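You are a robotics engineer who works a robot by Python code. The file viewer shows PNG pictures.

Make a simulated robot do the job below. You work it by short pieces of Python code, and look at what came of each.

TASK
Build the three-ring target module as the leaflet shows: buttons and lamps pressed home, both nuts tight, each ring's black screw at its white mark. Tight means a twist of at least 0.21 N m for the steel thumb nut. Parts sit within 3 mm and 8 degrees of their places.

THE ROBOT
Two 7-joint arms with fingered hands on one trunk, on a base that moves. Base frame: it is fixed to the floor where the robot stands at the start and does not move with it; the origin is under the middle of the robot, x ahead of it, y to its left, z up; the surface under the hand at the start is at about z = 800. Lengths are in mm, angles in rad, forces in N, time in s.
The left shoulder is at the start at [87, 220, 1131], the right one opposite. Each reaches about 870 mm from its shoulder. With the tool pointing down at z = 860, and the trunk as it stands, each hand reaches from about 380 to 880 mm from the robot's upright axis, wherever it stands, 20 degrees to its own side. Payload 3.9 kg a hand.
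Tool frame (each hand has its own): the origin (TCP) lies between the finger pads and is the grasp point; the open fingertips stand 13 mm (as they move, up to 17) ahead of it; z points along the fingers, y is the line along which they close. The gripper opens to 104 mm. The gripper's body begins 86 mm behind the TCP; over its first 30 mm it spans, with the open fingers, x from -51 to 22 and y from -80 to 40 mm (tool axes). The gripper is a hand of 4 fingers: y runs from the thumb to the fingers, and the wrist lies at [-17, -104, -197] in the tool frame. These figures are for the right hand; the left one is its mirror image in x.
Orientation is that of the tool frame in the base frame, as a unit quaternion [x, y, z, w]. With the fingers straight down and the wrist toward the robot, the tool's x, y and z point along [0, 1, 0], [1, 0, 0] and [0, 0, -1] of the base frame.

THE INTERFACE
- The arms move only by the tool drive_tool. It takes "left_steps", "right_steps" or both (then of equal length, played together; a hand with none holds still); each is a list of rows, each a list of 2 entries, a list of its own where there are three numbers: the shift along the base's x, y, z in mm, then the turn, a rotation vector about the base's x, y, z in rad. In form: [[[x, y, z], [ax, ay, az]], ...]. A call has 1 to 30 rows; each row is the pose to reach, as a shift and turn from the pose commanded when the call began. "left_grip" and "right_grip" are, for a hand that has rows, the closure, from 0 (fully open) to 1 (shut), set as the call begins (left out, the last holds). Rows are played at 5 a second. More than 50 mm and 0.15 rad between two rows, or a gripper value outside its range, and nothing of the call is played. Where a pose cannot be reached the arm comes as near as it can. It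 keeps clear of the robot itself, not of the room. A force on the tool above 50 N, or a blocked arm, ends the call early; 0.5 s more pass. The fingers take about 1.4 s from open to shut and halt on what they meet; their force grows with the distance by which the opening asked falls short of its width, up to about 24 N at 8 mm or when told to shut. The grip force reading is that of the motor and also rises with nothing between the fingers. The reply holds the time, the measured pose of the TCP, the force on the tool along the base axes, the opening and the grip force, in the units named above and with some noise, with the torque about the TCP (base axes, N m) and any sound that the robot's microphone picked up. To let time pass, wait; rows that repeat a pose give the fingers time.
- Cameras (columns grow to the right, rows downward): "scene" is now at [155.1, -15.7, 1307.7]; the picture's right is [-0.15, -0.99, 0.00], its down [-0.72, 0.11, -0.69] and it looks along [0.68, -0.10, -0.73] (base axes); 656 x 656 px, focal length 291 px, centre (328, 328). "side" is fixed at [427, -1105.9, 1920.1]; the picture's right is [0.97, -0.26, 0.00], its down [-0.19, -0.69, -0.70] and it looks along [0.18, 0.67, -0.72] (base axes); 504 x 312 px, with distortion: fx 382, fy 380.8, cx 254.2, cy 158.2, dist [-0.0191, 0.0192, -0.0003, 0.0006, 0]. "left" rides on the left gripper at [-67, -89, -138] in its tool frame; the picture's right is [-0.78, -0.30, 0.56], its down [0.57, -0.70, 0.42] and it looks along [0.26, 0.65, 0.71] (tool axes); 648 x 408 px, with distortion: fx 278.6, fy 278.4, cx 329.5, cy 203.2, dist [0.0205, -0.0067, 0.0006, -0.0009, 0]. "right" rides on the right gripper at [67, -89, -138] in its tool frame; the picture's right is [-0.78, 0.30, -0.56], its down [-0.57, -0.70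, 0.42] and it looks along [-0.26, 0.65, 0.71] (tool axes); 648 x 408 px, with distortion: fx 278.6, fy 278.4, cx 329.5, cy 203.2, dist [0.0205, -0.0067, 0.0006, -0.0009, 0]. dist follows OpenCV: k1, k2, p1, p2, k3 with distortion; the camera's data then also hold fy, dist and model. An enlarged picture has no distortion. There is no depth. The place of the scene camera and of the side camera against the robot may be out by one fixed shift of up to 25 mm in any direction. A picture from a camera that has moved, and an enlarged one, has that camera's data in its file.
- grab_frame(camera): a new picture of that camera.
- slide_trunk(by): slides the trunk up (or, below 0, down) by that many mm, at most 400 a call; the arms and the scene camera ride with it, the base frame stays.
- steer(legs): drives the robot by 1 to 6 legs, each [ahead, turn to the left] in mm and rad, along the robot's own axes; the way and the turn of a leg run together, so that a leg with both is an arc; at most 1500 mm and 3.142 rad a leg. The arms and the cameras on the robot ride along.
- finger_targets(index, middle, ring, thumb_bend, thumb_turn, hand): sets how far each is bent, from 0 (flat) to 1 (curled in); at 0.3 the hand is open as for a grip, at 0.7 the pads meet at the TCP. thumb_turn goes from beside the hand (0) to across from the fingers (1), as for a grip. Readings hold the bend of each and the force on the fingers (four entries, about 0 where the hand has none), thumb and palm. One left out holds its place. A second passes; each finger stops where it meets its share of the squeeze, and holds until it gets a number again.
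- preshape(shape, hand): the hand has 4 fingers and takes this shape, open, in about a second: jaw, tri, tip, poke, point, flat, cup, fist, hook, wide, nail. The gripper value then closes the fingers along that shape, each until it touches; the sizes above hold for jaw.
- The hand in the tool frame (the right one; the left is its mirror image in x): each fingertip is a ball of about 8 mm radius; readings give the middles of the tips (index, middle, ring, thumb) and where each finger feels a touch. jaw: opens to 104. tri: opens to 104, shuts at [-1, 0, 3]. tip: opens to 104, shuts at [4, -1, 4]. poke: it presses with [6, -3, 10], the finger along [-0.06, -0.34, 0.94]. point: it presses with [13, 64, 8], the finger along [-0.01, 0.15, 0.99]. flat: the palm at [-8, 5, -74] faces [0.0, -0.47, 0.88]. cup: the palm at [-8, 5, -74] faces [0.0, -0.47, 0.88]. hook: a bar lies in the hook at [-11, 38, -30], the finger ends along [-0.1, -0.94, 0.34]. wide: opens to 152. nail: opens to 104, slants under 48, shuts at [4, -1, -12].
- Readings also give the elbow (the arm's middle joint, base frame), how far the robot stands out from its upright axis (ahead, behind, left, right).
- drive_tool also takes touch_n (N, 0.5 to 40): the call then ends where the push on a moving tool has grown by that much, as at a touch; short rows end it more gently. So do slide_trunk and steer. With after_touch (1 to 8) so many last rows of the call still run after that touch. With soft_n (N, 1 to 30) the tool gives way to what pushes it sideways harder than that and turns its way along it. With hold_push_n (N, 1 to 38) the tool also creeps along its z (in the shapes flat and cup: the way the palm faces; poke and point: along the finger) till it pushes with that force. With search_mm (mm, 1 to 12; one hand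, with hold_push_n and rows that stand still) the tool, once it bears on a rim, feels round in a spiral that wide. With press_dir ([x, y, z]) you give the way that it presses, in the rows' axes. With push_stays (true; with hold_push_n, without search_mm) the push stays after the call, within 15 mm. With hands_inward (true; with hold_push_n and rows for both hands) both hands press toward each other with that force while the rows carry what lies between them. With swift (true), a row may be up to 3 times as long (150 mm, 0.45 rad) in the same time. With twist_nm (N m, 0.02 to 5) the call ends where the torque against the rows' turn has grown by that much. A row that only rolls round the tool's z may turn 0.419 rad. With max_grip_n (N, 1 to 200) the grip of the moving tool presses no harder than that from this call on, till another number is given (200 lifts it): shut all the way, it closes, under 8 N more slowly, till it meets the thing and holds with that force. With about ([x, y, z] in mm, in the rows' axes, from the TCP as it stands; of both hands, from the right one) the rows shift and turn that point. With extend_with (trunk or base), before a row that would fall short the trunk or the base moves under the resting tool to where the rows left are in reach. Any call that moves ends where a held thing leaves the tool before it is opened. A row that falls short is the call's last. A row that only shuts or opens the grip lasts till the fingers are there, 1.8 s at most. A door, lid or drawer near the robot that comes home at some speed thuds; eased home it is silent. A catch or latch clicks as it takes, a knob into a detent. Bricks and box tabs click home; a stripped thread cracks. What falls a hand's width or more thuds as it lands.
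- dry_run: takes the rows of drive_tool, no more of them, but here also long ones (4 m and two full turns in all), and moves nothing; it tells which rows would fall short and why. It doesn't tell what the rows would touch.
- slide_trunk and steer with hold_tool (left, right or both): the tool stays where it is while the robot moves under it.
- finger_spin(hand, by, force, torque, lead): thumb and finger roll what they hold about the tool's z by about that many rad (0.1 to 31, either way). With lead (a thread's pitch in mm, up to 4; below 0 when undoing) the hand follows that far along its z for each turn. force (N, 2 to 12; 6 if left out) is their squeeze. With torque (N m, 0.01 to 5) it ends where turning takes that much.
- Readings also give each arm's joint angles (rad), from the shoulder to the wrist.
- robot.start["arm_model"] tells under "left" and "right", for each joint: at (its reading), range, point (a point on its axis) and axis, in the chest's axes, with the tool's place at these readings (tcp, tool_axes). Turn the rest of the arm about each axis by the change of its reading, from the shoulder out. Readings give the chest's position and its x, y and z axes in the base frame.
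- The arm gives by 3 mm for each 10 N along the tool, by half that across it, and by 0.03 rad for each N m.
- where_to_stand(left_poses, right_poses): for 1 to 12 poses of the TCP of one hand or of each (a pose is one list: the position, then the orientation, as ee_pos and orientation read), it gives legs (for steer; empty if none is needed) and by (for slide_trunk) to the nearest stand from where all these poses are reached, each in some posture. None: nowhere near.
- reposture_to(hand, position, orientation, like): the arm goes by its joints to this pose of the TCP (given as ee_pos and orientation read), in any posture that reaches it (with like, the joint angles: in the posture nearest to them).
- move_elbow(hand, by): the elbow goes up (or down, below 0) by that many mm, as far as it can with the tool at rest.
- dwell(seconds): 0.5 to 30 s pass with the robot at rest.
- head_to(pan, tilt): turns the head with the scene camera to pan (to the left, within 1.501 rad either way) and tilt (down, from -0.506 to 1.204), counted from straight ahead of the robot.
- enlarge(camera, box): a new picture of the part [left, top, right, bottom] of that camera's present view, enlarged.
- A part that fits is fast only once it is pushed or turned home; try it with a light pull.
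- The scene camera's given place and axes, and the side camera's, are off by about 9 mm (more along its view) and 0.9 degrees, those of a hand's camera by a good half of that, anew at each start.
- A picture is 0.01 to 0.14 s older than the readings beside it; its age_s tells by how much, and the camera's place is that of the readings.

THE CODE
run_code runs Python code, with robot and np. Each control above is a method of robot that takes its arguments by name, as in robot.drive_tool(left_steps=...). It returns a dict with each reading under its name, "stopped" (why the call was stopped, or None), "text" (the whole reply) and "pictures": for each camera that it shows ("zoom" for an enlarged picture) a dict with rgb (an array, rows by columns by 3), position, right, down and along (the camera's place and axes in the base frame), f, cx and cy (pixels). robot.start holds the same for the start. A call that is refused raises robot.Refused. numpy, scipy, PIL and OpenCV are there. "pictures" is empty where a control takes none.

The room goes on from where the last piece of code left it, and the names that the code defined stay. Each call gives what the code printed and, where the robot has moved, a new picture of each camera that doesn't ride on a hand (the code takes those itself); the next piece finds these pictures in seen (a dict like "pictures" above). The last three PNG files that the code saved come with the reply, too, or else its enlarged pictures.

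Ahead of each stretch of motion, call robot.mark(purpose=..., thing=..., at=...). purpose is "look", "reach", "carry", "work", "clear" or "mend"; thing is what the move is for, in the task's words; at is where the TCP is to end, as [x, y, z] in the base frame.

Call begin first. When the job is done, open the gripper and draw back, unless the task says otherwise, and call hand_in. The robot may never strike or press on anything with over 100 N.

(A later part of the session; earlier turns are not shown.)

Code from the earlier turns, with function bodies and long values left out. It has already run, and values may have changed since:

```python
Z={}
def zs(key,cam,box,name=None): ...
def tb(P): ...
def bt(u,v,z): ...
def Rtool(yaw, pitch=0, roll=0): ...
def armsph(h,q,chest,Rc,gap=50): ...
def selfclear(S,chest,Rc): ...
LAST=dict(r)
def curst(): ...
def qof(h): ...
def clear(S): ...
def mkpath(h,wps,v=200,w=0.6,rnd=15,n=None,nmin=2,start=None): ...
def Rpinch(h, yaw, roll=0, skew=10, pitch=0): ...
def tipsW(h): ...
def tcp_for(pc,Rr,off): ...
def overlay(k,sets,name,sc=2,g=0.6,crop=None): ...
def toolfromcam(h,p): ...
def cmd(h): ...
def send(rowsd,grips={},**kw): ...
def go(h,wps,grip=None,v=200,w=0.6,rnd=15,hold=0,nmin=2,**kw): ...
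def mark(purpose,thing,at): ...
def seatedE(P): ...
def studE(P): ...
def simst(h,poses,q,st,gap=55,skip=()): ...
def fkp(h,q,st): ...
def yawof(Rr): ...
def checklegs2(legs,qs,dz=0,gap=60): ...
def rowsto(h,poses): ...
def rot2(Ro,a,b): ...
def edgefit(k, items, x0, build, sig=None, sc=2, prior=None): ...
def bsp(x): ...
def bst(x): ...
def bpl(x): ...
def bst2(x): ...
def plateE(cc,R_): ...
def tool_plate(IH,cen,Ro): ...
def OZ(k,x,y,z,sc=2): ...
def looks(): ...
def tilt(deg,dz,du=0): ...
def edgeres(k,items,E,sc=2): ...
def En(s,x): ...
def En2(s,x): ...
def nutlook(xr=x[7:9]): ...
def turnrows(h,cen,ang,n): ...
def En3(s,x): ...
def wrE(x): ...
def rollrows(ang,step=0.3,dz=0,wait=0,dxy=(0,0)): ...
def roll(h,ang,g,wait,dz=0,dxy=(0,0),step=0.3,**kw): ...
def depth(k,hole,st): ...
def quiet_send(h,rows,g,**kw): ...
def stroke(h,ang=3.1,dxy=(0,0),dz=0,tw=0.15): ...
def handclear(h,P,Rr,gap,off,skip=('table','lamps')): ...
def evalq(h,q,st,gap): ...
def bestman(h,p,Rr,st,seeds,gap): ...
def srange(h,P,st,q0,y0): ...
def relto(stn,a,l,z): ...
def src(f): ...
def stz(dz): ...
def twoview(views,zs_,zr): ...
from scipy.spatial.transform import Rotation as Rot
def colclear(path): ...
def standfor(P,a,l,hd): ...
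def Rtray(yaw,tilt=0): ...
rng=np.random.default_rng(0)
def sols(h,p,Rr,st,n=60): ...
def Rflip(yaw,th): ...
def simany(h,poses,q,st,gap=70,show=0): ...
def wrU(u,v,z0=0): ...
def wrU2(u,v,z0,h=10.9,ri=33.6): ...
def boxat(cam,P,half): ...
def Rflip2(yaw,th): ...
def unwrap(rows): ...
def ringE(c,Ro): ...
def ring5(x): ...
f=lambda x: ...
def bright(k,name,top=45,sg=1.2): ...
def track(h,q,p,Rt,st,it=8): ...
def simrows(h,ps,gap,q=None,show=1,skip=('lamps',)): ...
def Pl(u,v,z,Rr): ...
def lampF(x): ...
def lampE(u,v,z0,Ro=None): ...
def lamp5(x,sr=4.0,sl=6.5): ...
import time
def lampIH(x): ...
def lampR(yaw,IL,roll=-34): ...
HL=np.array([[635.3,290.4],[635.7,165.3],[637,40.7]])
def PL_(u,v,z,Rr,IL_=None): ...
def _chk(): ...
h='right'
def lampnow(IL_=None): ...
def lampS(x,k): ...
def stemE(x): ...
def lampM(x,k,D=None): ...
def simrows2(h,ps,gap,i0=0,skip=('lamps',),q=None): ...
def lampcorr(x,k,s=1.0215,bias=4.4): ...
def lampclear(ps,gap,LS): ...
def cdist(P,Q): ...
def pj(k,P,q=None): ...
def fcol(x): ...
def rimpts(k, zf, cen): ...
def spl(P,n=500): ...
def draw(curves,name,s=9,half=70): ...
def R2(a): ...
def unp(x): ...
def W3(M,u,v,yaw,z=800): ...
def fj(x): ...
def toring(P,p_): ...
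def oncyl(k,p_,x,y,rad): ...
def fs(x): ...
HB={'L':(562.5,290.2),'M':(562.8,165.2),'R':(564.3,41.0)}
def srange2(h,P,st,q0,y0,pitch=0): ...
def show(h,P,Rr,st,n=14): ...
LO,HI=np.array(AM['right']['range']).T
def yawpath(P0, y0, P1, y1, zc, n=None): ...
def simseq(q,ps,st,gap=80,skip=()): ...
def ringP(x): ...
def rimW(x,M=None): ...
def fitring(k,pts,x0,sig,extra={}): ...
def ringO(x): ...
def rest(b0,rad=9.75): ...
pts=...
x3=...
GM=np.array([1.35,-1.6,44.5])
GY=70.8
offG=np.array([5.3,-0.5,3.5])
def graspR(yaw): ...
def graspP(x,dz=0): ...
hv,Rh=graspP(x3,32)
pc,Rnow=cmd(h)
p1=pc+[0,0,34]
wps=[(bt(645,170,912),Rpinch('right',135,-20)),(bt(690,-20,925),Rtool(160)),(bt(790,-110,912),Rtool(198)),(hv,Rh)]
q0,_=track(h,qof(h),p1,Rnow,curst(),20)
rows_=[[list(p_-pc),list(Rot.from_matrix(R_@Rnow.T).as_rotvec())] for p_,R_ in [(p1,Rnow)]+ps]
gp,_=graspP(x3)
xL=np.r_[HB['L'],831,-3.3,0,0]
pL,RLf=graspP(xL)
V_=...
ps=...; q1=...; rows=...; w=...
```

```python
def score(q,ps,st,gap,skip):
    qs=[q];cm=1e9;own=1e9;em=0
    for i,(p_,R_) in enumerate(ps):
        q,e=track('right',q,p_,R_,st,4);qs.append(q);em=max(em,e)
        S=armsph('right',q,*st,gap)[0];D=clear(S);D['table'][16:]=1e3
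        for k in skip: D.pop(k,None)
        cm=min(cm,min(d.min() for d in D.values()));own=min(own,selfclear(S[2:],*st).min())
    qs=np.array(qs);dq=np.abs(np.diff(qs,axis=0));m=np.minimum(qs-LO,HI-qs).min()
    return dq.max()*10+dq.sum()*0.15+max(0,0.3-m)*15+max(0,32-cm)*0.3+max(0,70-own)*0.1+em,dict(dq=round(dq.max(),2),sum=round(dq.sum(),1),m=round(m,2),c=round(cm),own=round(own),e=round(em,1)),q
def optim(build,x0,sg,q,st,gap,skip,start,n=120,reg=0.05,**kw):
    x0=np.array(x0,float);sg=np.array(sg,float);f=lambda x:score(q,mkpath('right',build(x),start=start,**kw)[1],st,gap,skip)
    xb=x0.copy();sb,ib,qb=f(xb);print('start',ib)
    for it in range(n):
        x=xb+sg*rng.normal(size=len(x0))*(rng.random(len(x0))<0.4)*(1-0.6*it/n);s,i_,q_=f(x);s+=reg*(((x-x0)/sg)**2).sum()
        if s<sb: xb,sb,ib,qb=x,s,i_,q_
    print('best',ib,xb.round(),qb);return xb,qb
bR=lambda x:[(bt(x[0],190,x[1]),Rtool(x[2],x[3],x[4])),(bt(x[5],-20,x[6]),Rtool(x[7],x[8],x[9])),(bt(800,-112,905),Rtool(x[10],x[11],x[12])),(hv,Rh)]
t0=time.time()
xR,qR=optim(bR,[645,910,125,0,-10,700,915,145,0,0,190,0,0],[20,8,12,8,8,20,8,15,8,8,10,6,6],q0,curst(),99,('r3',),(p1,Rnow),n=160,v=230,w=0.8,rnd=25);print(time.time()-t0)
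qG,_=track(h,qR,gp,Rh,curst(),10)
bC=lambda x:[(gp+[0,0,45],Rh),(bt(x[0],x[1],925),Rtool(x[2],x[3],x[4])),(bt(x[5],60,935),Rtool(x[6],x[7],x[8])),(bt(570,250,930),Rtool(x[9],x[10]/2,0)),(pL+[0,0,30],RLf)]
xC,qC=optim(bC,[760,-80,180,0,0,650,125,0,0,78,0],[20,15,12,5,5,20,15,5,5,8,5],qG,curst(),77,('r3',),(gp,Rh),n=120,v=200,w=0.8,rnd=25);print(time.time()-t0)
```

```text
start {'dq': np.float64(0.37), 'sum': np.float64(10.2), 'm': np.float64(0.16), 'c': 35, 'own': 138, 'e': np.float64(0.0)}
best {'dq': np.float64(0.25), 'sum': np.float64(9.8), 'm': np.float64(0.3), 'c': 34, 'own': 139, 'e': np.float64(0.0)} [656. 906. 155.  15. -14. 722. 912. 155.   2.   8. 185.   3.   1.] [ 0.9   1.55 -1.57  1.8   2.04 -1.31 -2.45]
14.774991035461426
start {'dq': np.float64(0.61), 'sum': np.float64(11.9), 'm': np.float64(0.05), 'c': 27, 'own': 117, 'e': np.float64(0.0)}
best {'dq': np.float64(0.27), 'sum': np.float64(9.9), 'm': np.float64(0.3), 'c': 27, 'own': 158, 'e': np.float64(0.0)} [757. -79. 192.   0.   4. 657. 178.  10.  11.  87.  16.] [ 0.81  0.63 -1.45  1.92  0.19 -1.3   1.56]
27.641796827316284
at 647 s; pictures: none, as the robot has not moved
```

```python
mark('clear','lamp',p1)
r=send({h:[[[0,0,z],[0,0,0]] for z in (3,5.5,12,24,34)]},{h:0.76})
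rows,ps=mkpath(h,bR(xR),230,0.8,25,start=cmd(h))
mark('reach','target ring',hv)
r=send({h:rows},{h:0.05},max_grip_n=200)
print(LAST['right_fingertips'],[tb(t) for t in tipsW(h)[[0,3]]])
zs('r_T1','right',[130,70,450,330]);overlay('r_T1',[ringO(x3)],'a.png',g=0.7)
zs('sc_N8','scene',boxat('scene',bt(590,290,840),36));overlay('sc_N8',[],'b.png',g=0.6)
zs('sd_T1','side',[230,90,350,200]);overlay('sd_T1',[],'c.png',g=0.7);
```

```text
right t 648.7 stopped None tcp [636.59 292.83 887.71] yaw 113.8 F [0.2, -0.3, 0.4] T [-0.02, 0.01, 0.0] gap 24.8 gf 0.0 [0.0, 0.0, 0.1, 0.0, 0.0, 0.0]
  q [ 0.27  0.63 -1.04  1.8  -0.34 -0.63  0.39] rm btn 12 84 hand top 10 44 own 132 elb [ 694. -205. 1077.]
  off cmd [ 0.56  0.22 -0.29] [ 0.14 -0.05  0.01]
   stops so far : 1
right t 653.0 stopped None tcp [ 832.94 -115.69  880.72] yaw -154.3 F [0.9, -0.2, -0.3] T [0.02, 0.0, 0.04] gap 96.5 gf 0.0 [0.0, 0.0, 0.1, 0.1, 0.1, 0.1]
  q [ 0.85  1.55 -1.51  1.8   2.03 -1.32 -2.45] ] arm leaf 11 33 hand r3 10 30 own 259 elb [ 805. -271. 1323.]
  off cmd [-0.88 -1.21  0.72] [0.19 0.19 0.27]
   stops so far : 1
[[12.7, 54.2, 3.9], [-10.5, -3.9, -46.1], [-30.0, -7.0, -54.0], [-0.3, -58.4, 2.1]] [array([ 789.58, -150.67,  877.66]), array([885.38, -90.08, 877.68])]
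scene [297.98 413.84]
at 653 s; pictures: scene, side, a.png, b.png, c.png
```

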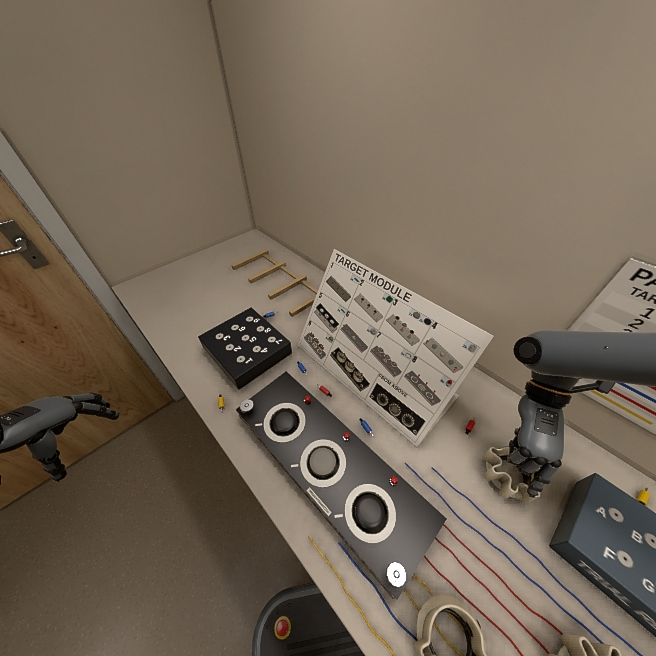

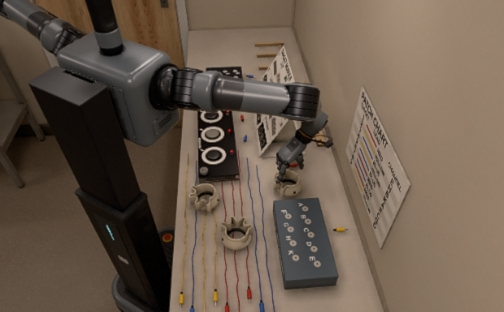

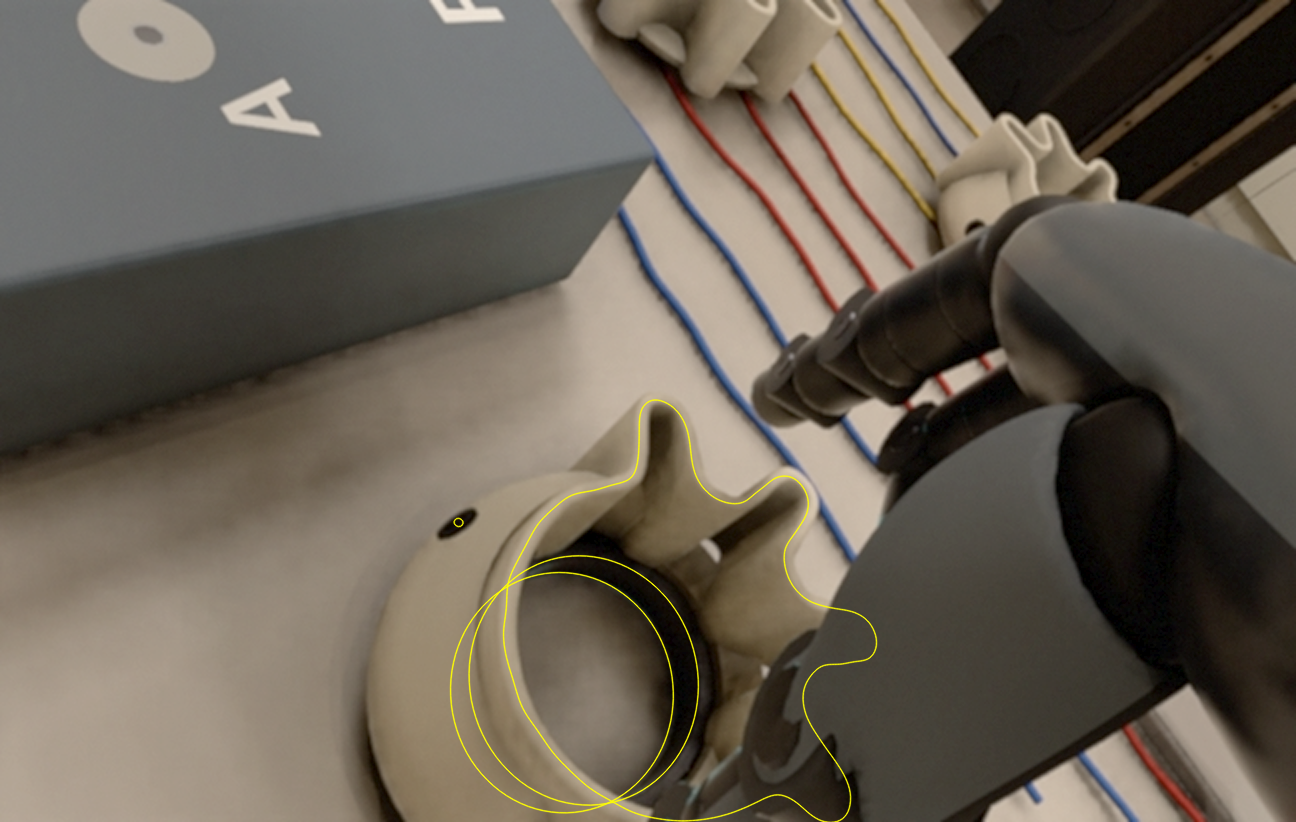

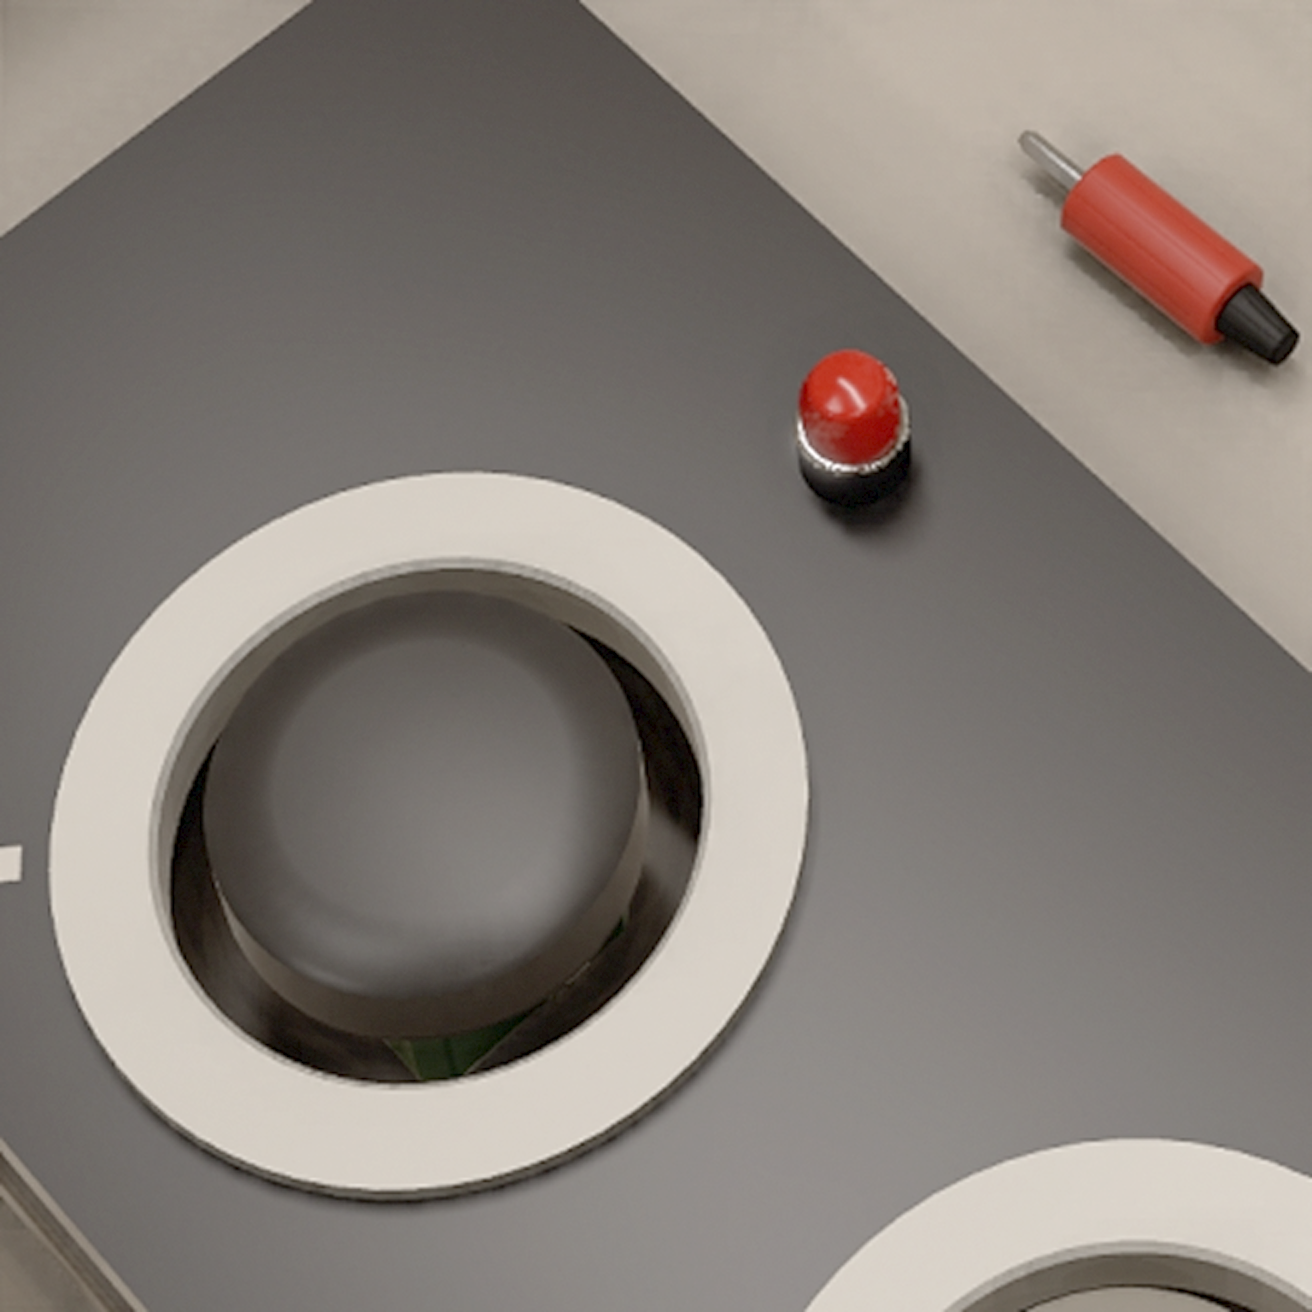

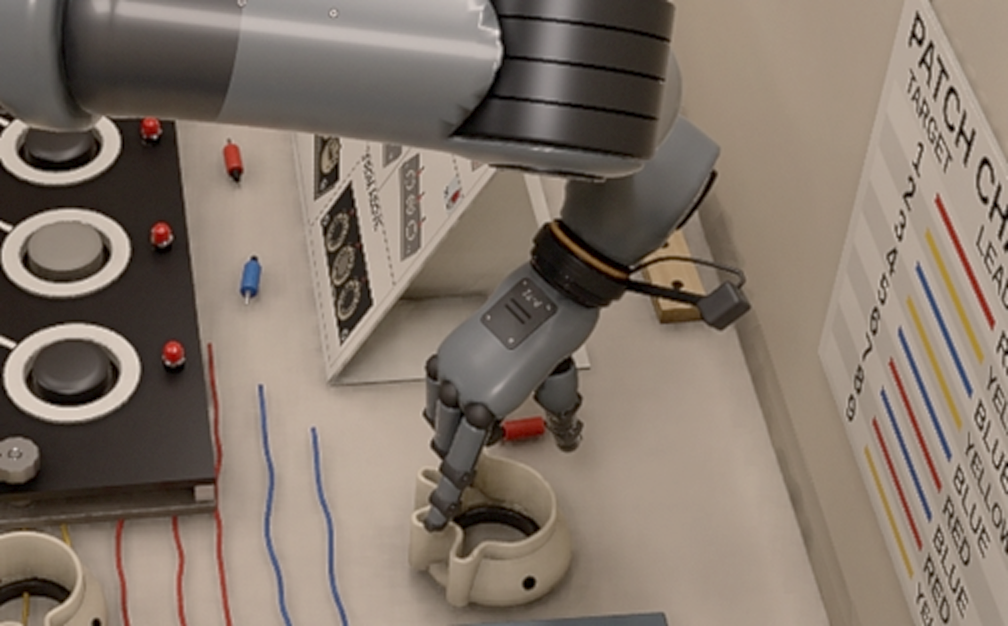

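```python
zs('r_T2','right',[170,170,400,360]);k='r_T2'
overlay(k,[],'a.png',g=0.75)
zs('sc_T2','scene',[470,300,600,400]);overlay('sc_T2',[],'b.png',g=0.75);
```

```text
at 653 s; pictures: a.png, b.png
```

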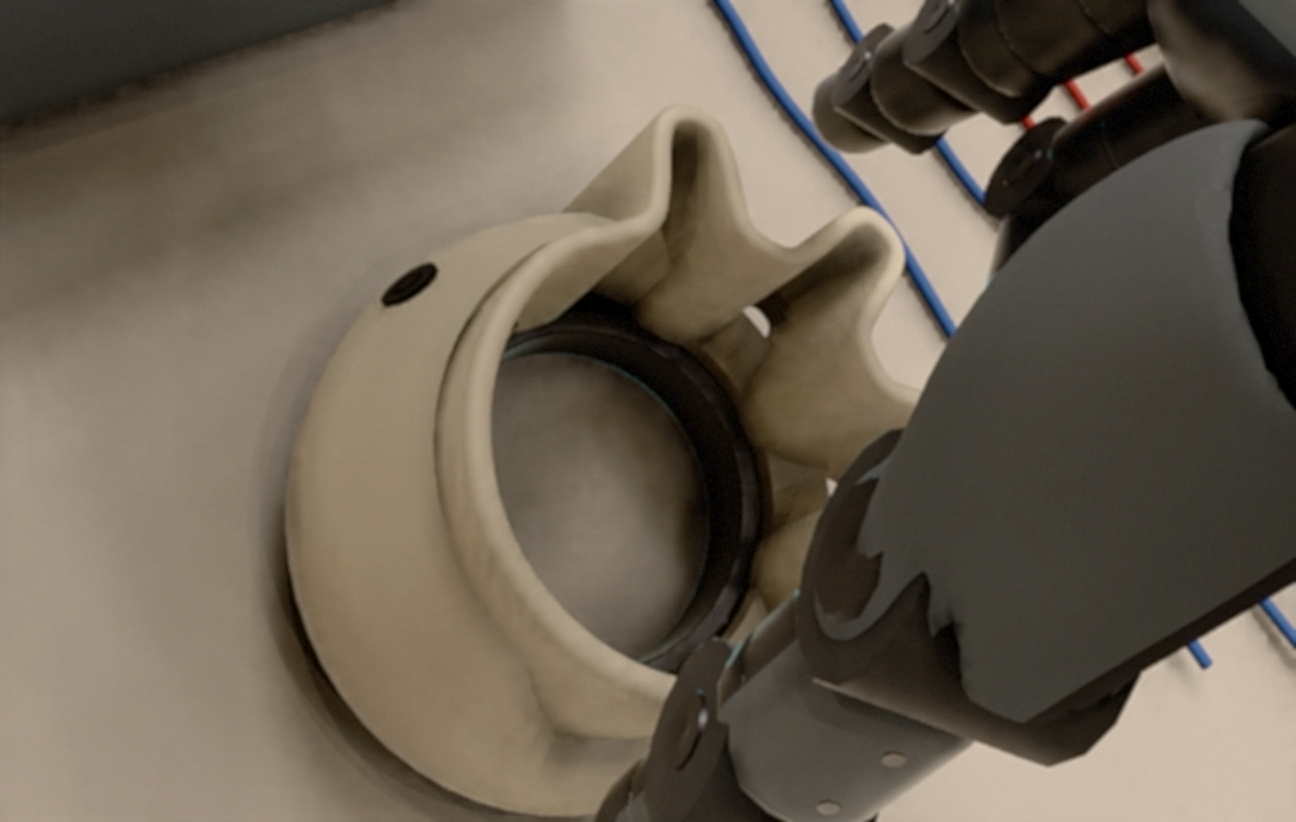

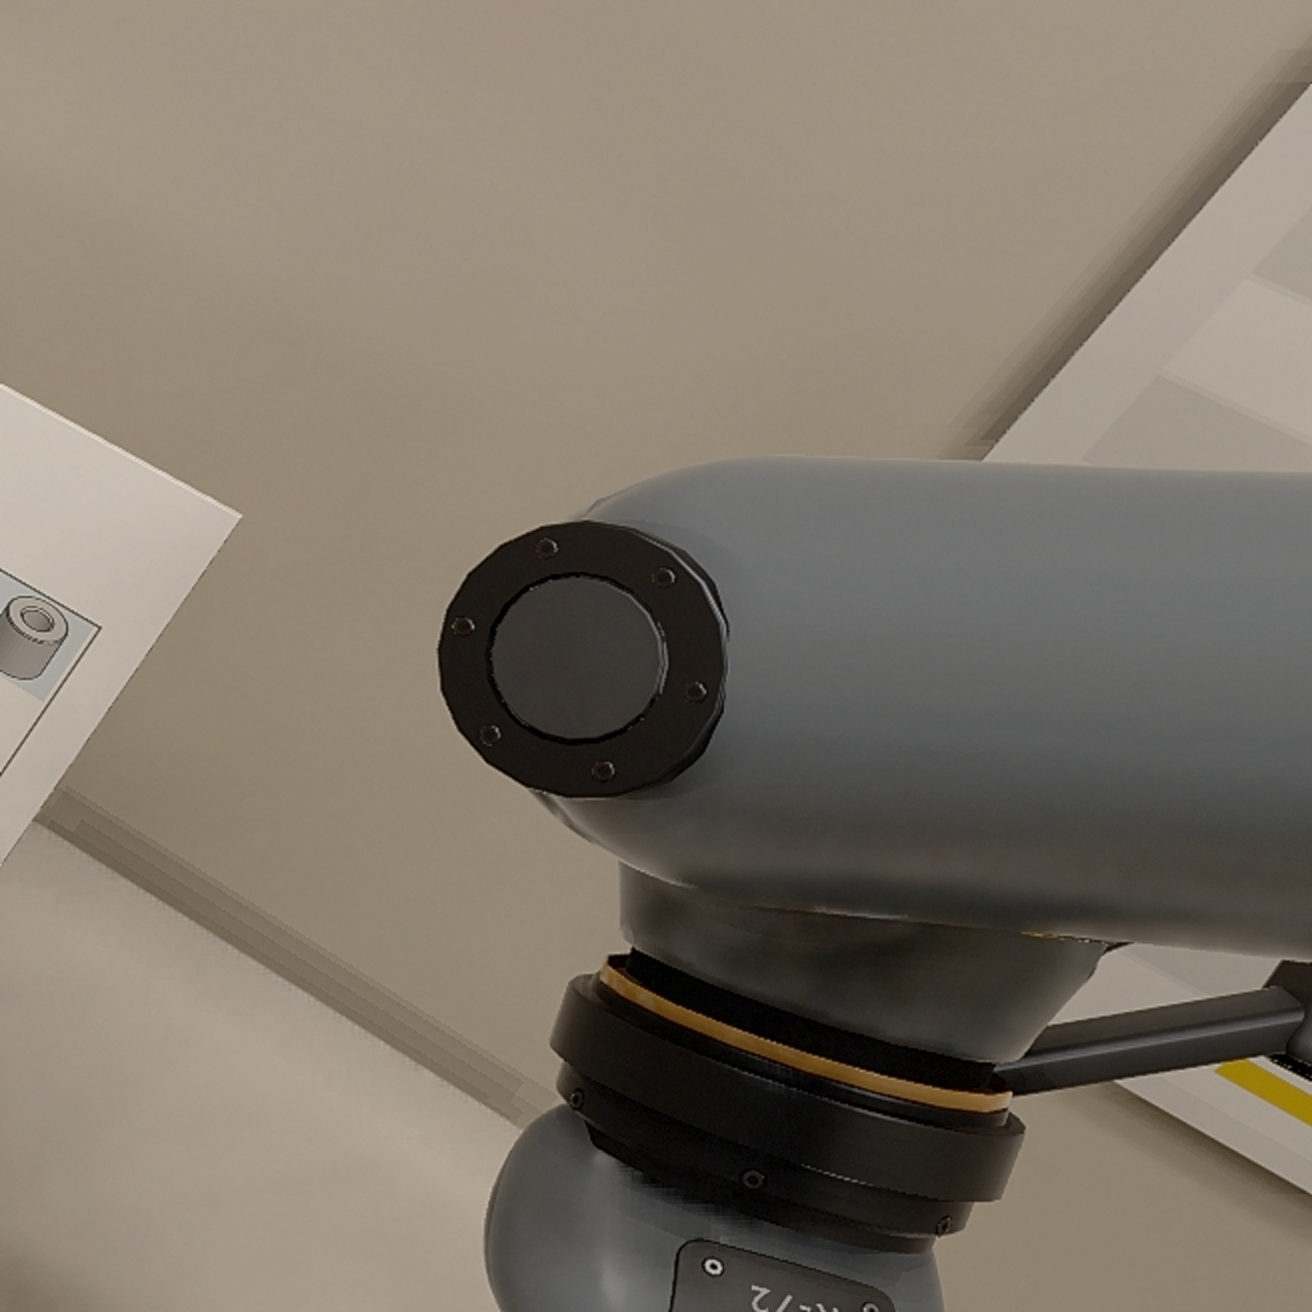

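```python
k='r_T2'
pts=[(655,683),(590,660),(535,605),(495,530),(480,440),(485,360),(510,300),(555,255),(610,232),(650,222),(662,175),(663,130),(688,113),(715,135),(730,190),(750,235),(790,257),(830,235),(865,216),(893,238),(888,280),(868,330),(880,380),(905,397)]
ex=dict(screw=(410,284),bot=[(505,360),(560,352),(620,368),(675,412),(705,475),(710,540),(695,605),(660,652)],top=[(510,342),(570,331),(640,348),(700,395),(735,460),(742,540),(725,600)])
xa=fitring(k,pts,x3,[9,9,9,5,5,5],ex);xb=fitring(k,pts,x3,[9,9,1.5,5,.3,.3],ex)
offG=np.array([5.9,-1.9,3.3])
gp,Rh2=graspP(xb);Pp,Rp=toolfromcam('right',Z[k]);dl=gp-Pp;print(tb(dl),np.degrees(Rot.from_matrix(Rh2@Rh.T).as_rotvec()))
overlay(k,[ringO(xb)],'a.png',g=0.75)
if np.linalg.norm(dl[:2])<4 and abs(dl[2]+32)<4:
    tg=cmd(h)[0]+dl*[0.7,0.7,1]
    mark('reach','target ring',tg)
    r=go(h,[(tg+[0,0,22],Rh2),(tg,Rh2)],v=60,rnd=4,touch_n=2.5)
    print([toring(t,np.r_[xb[:2],xb[3]]) for t in tipsW(h)[[0,3]]])
    zs('r_T3','right',[170,130,450,370]);overlay('r_T3',[ringO(xb)],'b.png',g=0.75)
    zs('sc_T4','scene',boxat('scene',bt(827,-117,840),42));overlay('sc_T4',[],'c.png',g=0.8)
```

```text
rms px 3.1 [ 838.32 -120.28  803.55  142.17    0.03    0.24]
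rms px 3.1 [ 838.25 -120.3   803.37  142.14    0.04    0.14]
[  1.09   1.95 -29.53] [ 0.   -0.    0.48]
right t 654.8 stopped None tcp [ 835.44 -114.35  850.33] yaw -154.1 F [0.0, 0.5, 0.6] T [-0.03, 0.02, -0.04] gap 96.8 gf 0.0 [0.5, 0.0, 0.0, 0.0, 0.0, 0.1]
  q [ 0.81  1.48 -1.52  1.72  2.01 -1.29 -2.47] ] arm leaf 11 23 hand r3 10 -0 own 257 elb [ 808. -260. 1303.]
  off cmd [ 0.86 -1.24 -0.13] [ 0.08  0.02 -0.  ]
   right_touch : [[11.2, 43.8, -4.1], None, None, None]
   stops so far : 1
[array([18.43, 51.31, 47.18]), array([-19.63, -55.47,  47.42])]
scene [516.6 468.4]
at 655 s; pictures: scene, side, a.png, b.png, c.png
```

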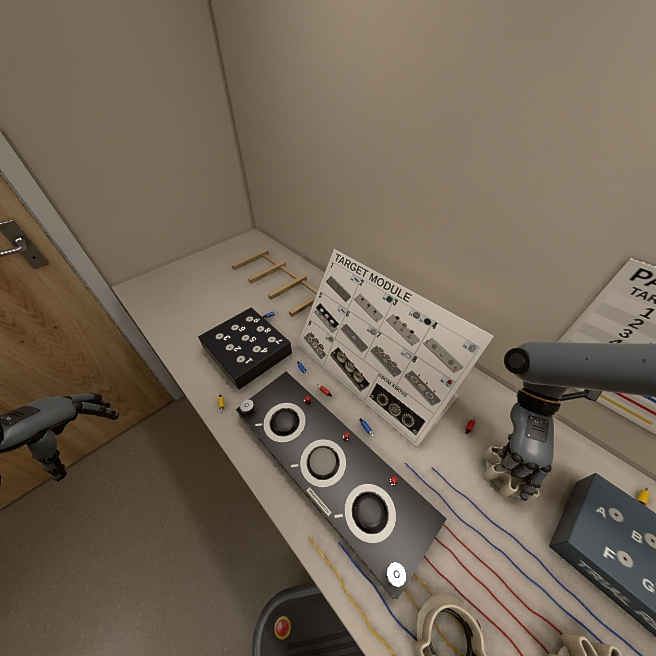

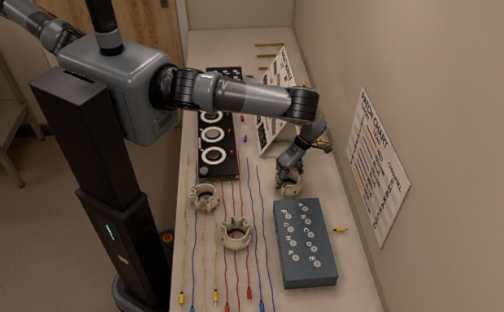

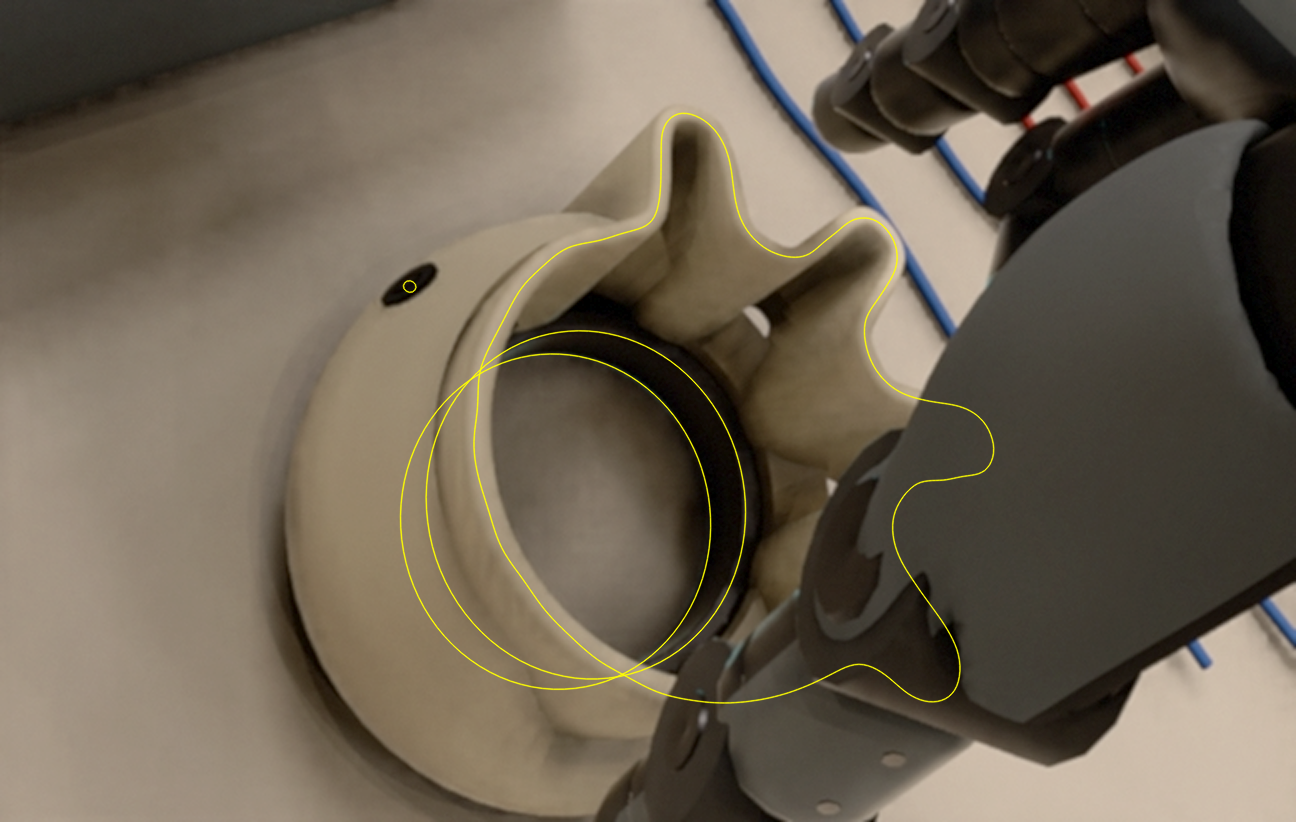

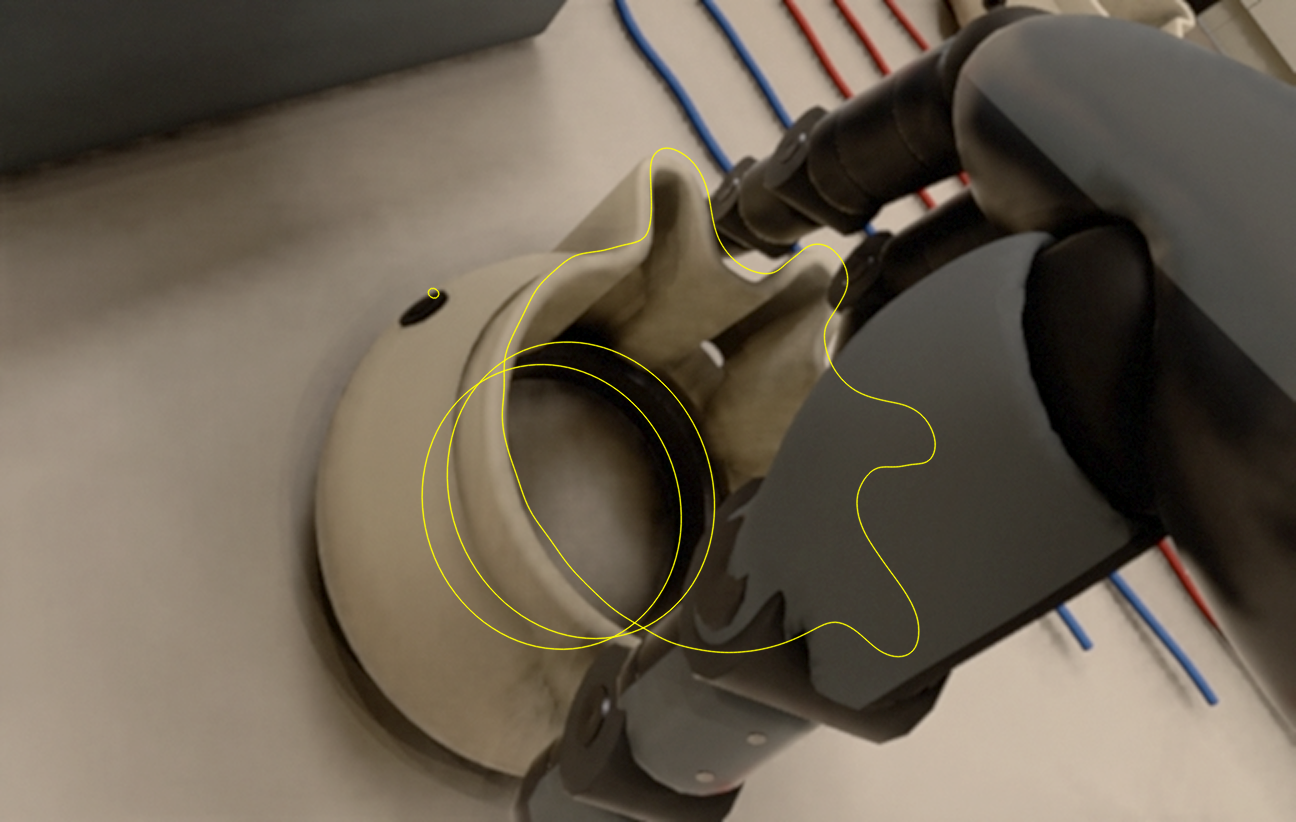

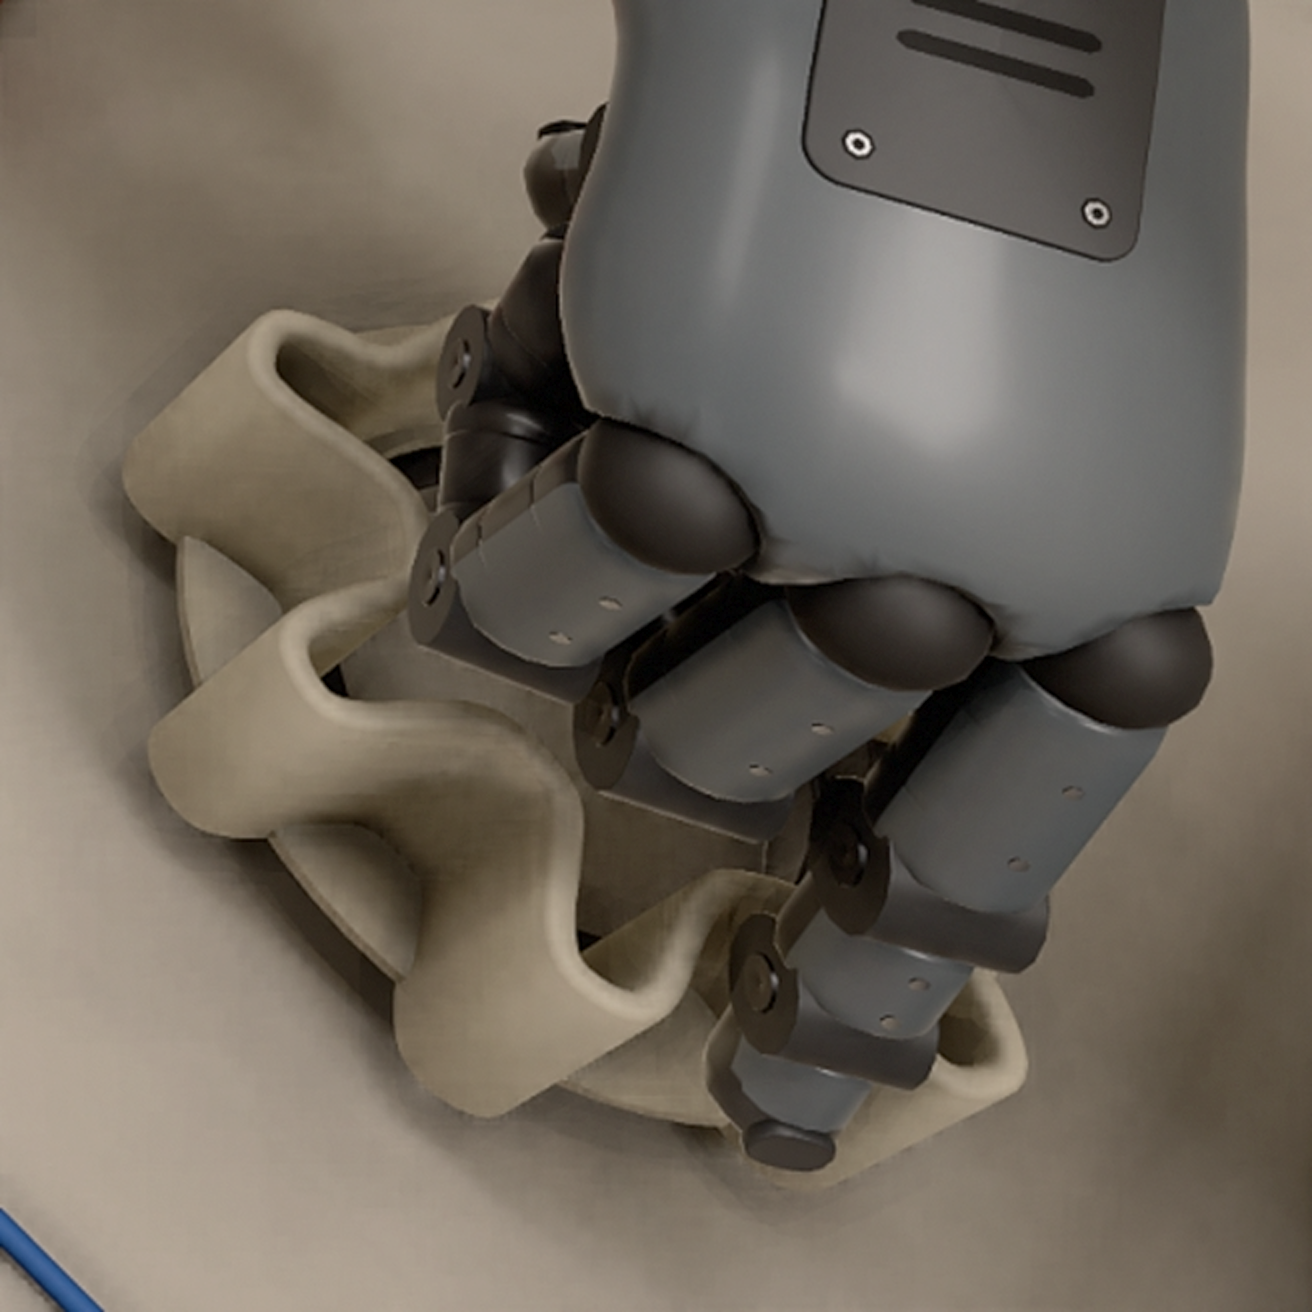

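```python
r=send({h:[[[0,0,-1],[0,0,0]],[[0,0,-2],[0,0,0]],[[0,0,-2],[0,0,0]],[[0,0,-2],[0,0,0]],[[0,0,-2],[0,0,0]]]},{h:0.6},max_grip_n=15)
print(LAST['right_fingertips'],[toring(t,np.r_[x3[:2],x3[3]]) for t in tipsW(h)[[0,3]]])
BXR=[180,150,430,360]
zs('r_T4','right',BXR);overlay('r_T4',[],'a.png',g=0.75)
zs('sc_T5','scene',boxat('scene',bt(827,-117,840),42));overlay('sc_T5',[],'c.png',g=0.8)
zs('sd_T5','side',boxat('side',bt(830,-120,850),26));overlay('sd_T5',[],'b.png',g=0.8);
```

```text
right t 656.3 stopped None tcp [ 835.33 -114.02  848.78] yaw -154.0 F [-0.6, 0.3, 0.9] T [-0.02, 0.01, 0.06] gap 89.2 gf 15.4 [12.5, 0.1, 0.0, 0.0, 12.4, 0.0]
  q [ 0.81  1.48 -1.52  1.72  2.   -1.28 -2.47] ] arm leaf 11 23 hand r3 10 -1 own 256 elb [ 808. -260. 1302.]
  off cmd [ 0.75 -0.91  0.32] [ 0.14 -0.02  0.11]
   right_mean force : [0.08, 0.18, 1.56]
   right_touch : [[11.3, 42.3, -5.7], None, None, [-0.4, -39.7, 1.6]]
   stops so far : 1
[[10.9, 47.8, 5.4], [-10.7, -3.6, -53.3], [-30.2, -7.1, -60.8], [-0.6, -45.8, 4.1]] [array([16.28, 43.04, 43.99]), array([-13.82, -46.34,  44.1 ])]
scene [516.61 468.39]
side [287.94 179.26]
at 656 s; pictures: scene, side, a.png, c.png, b.png
```

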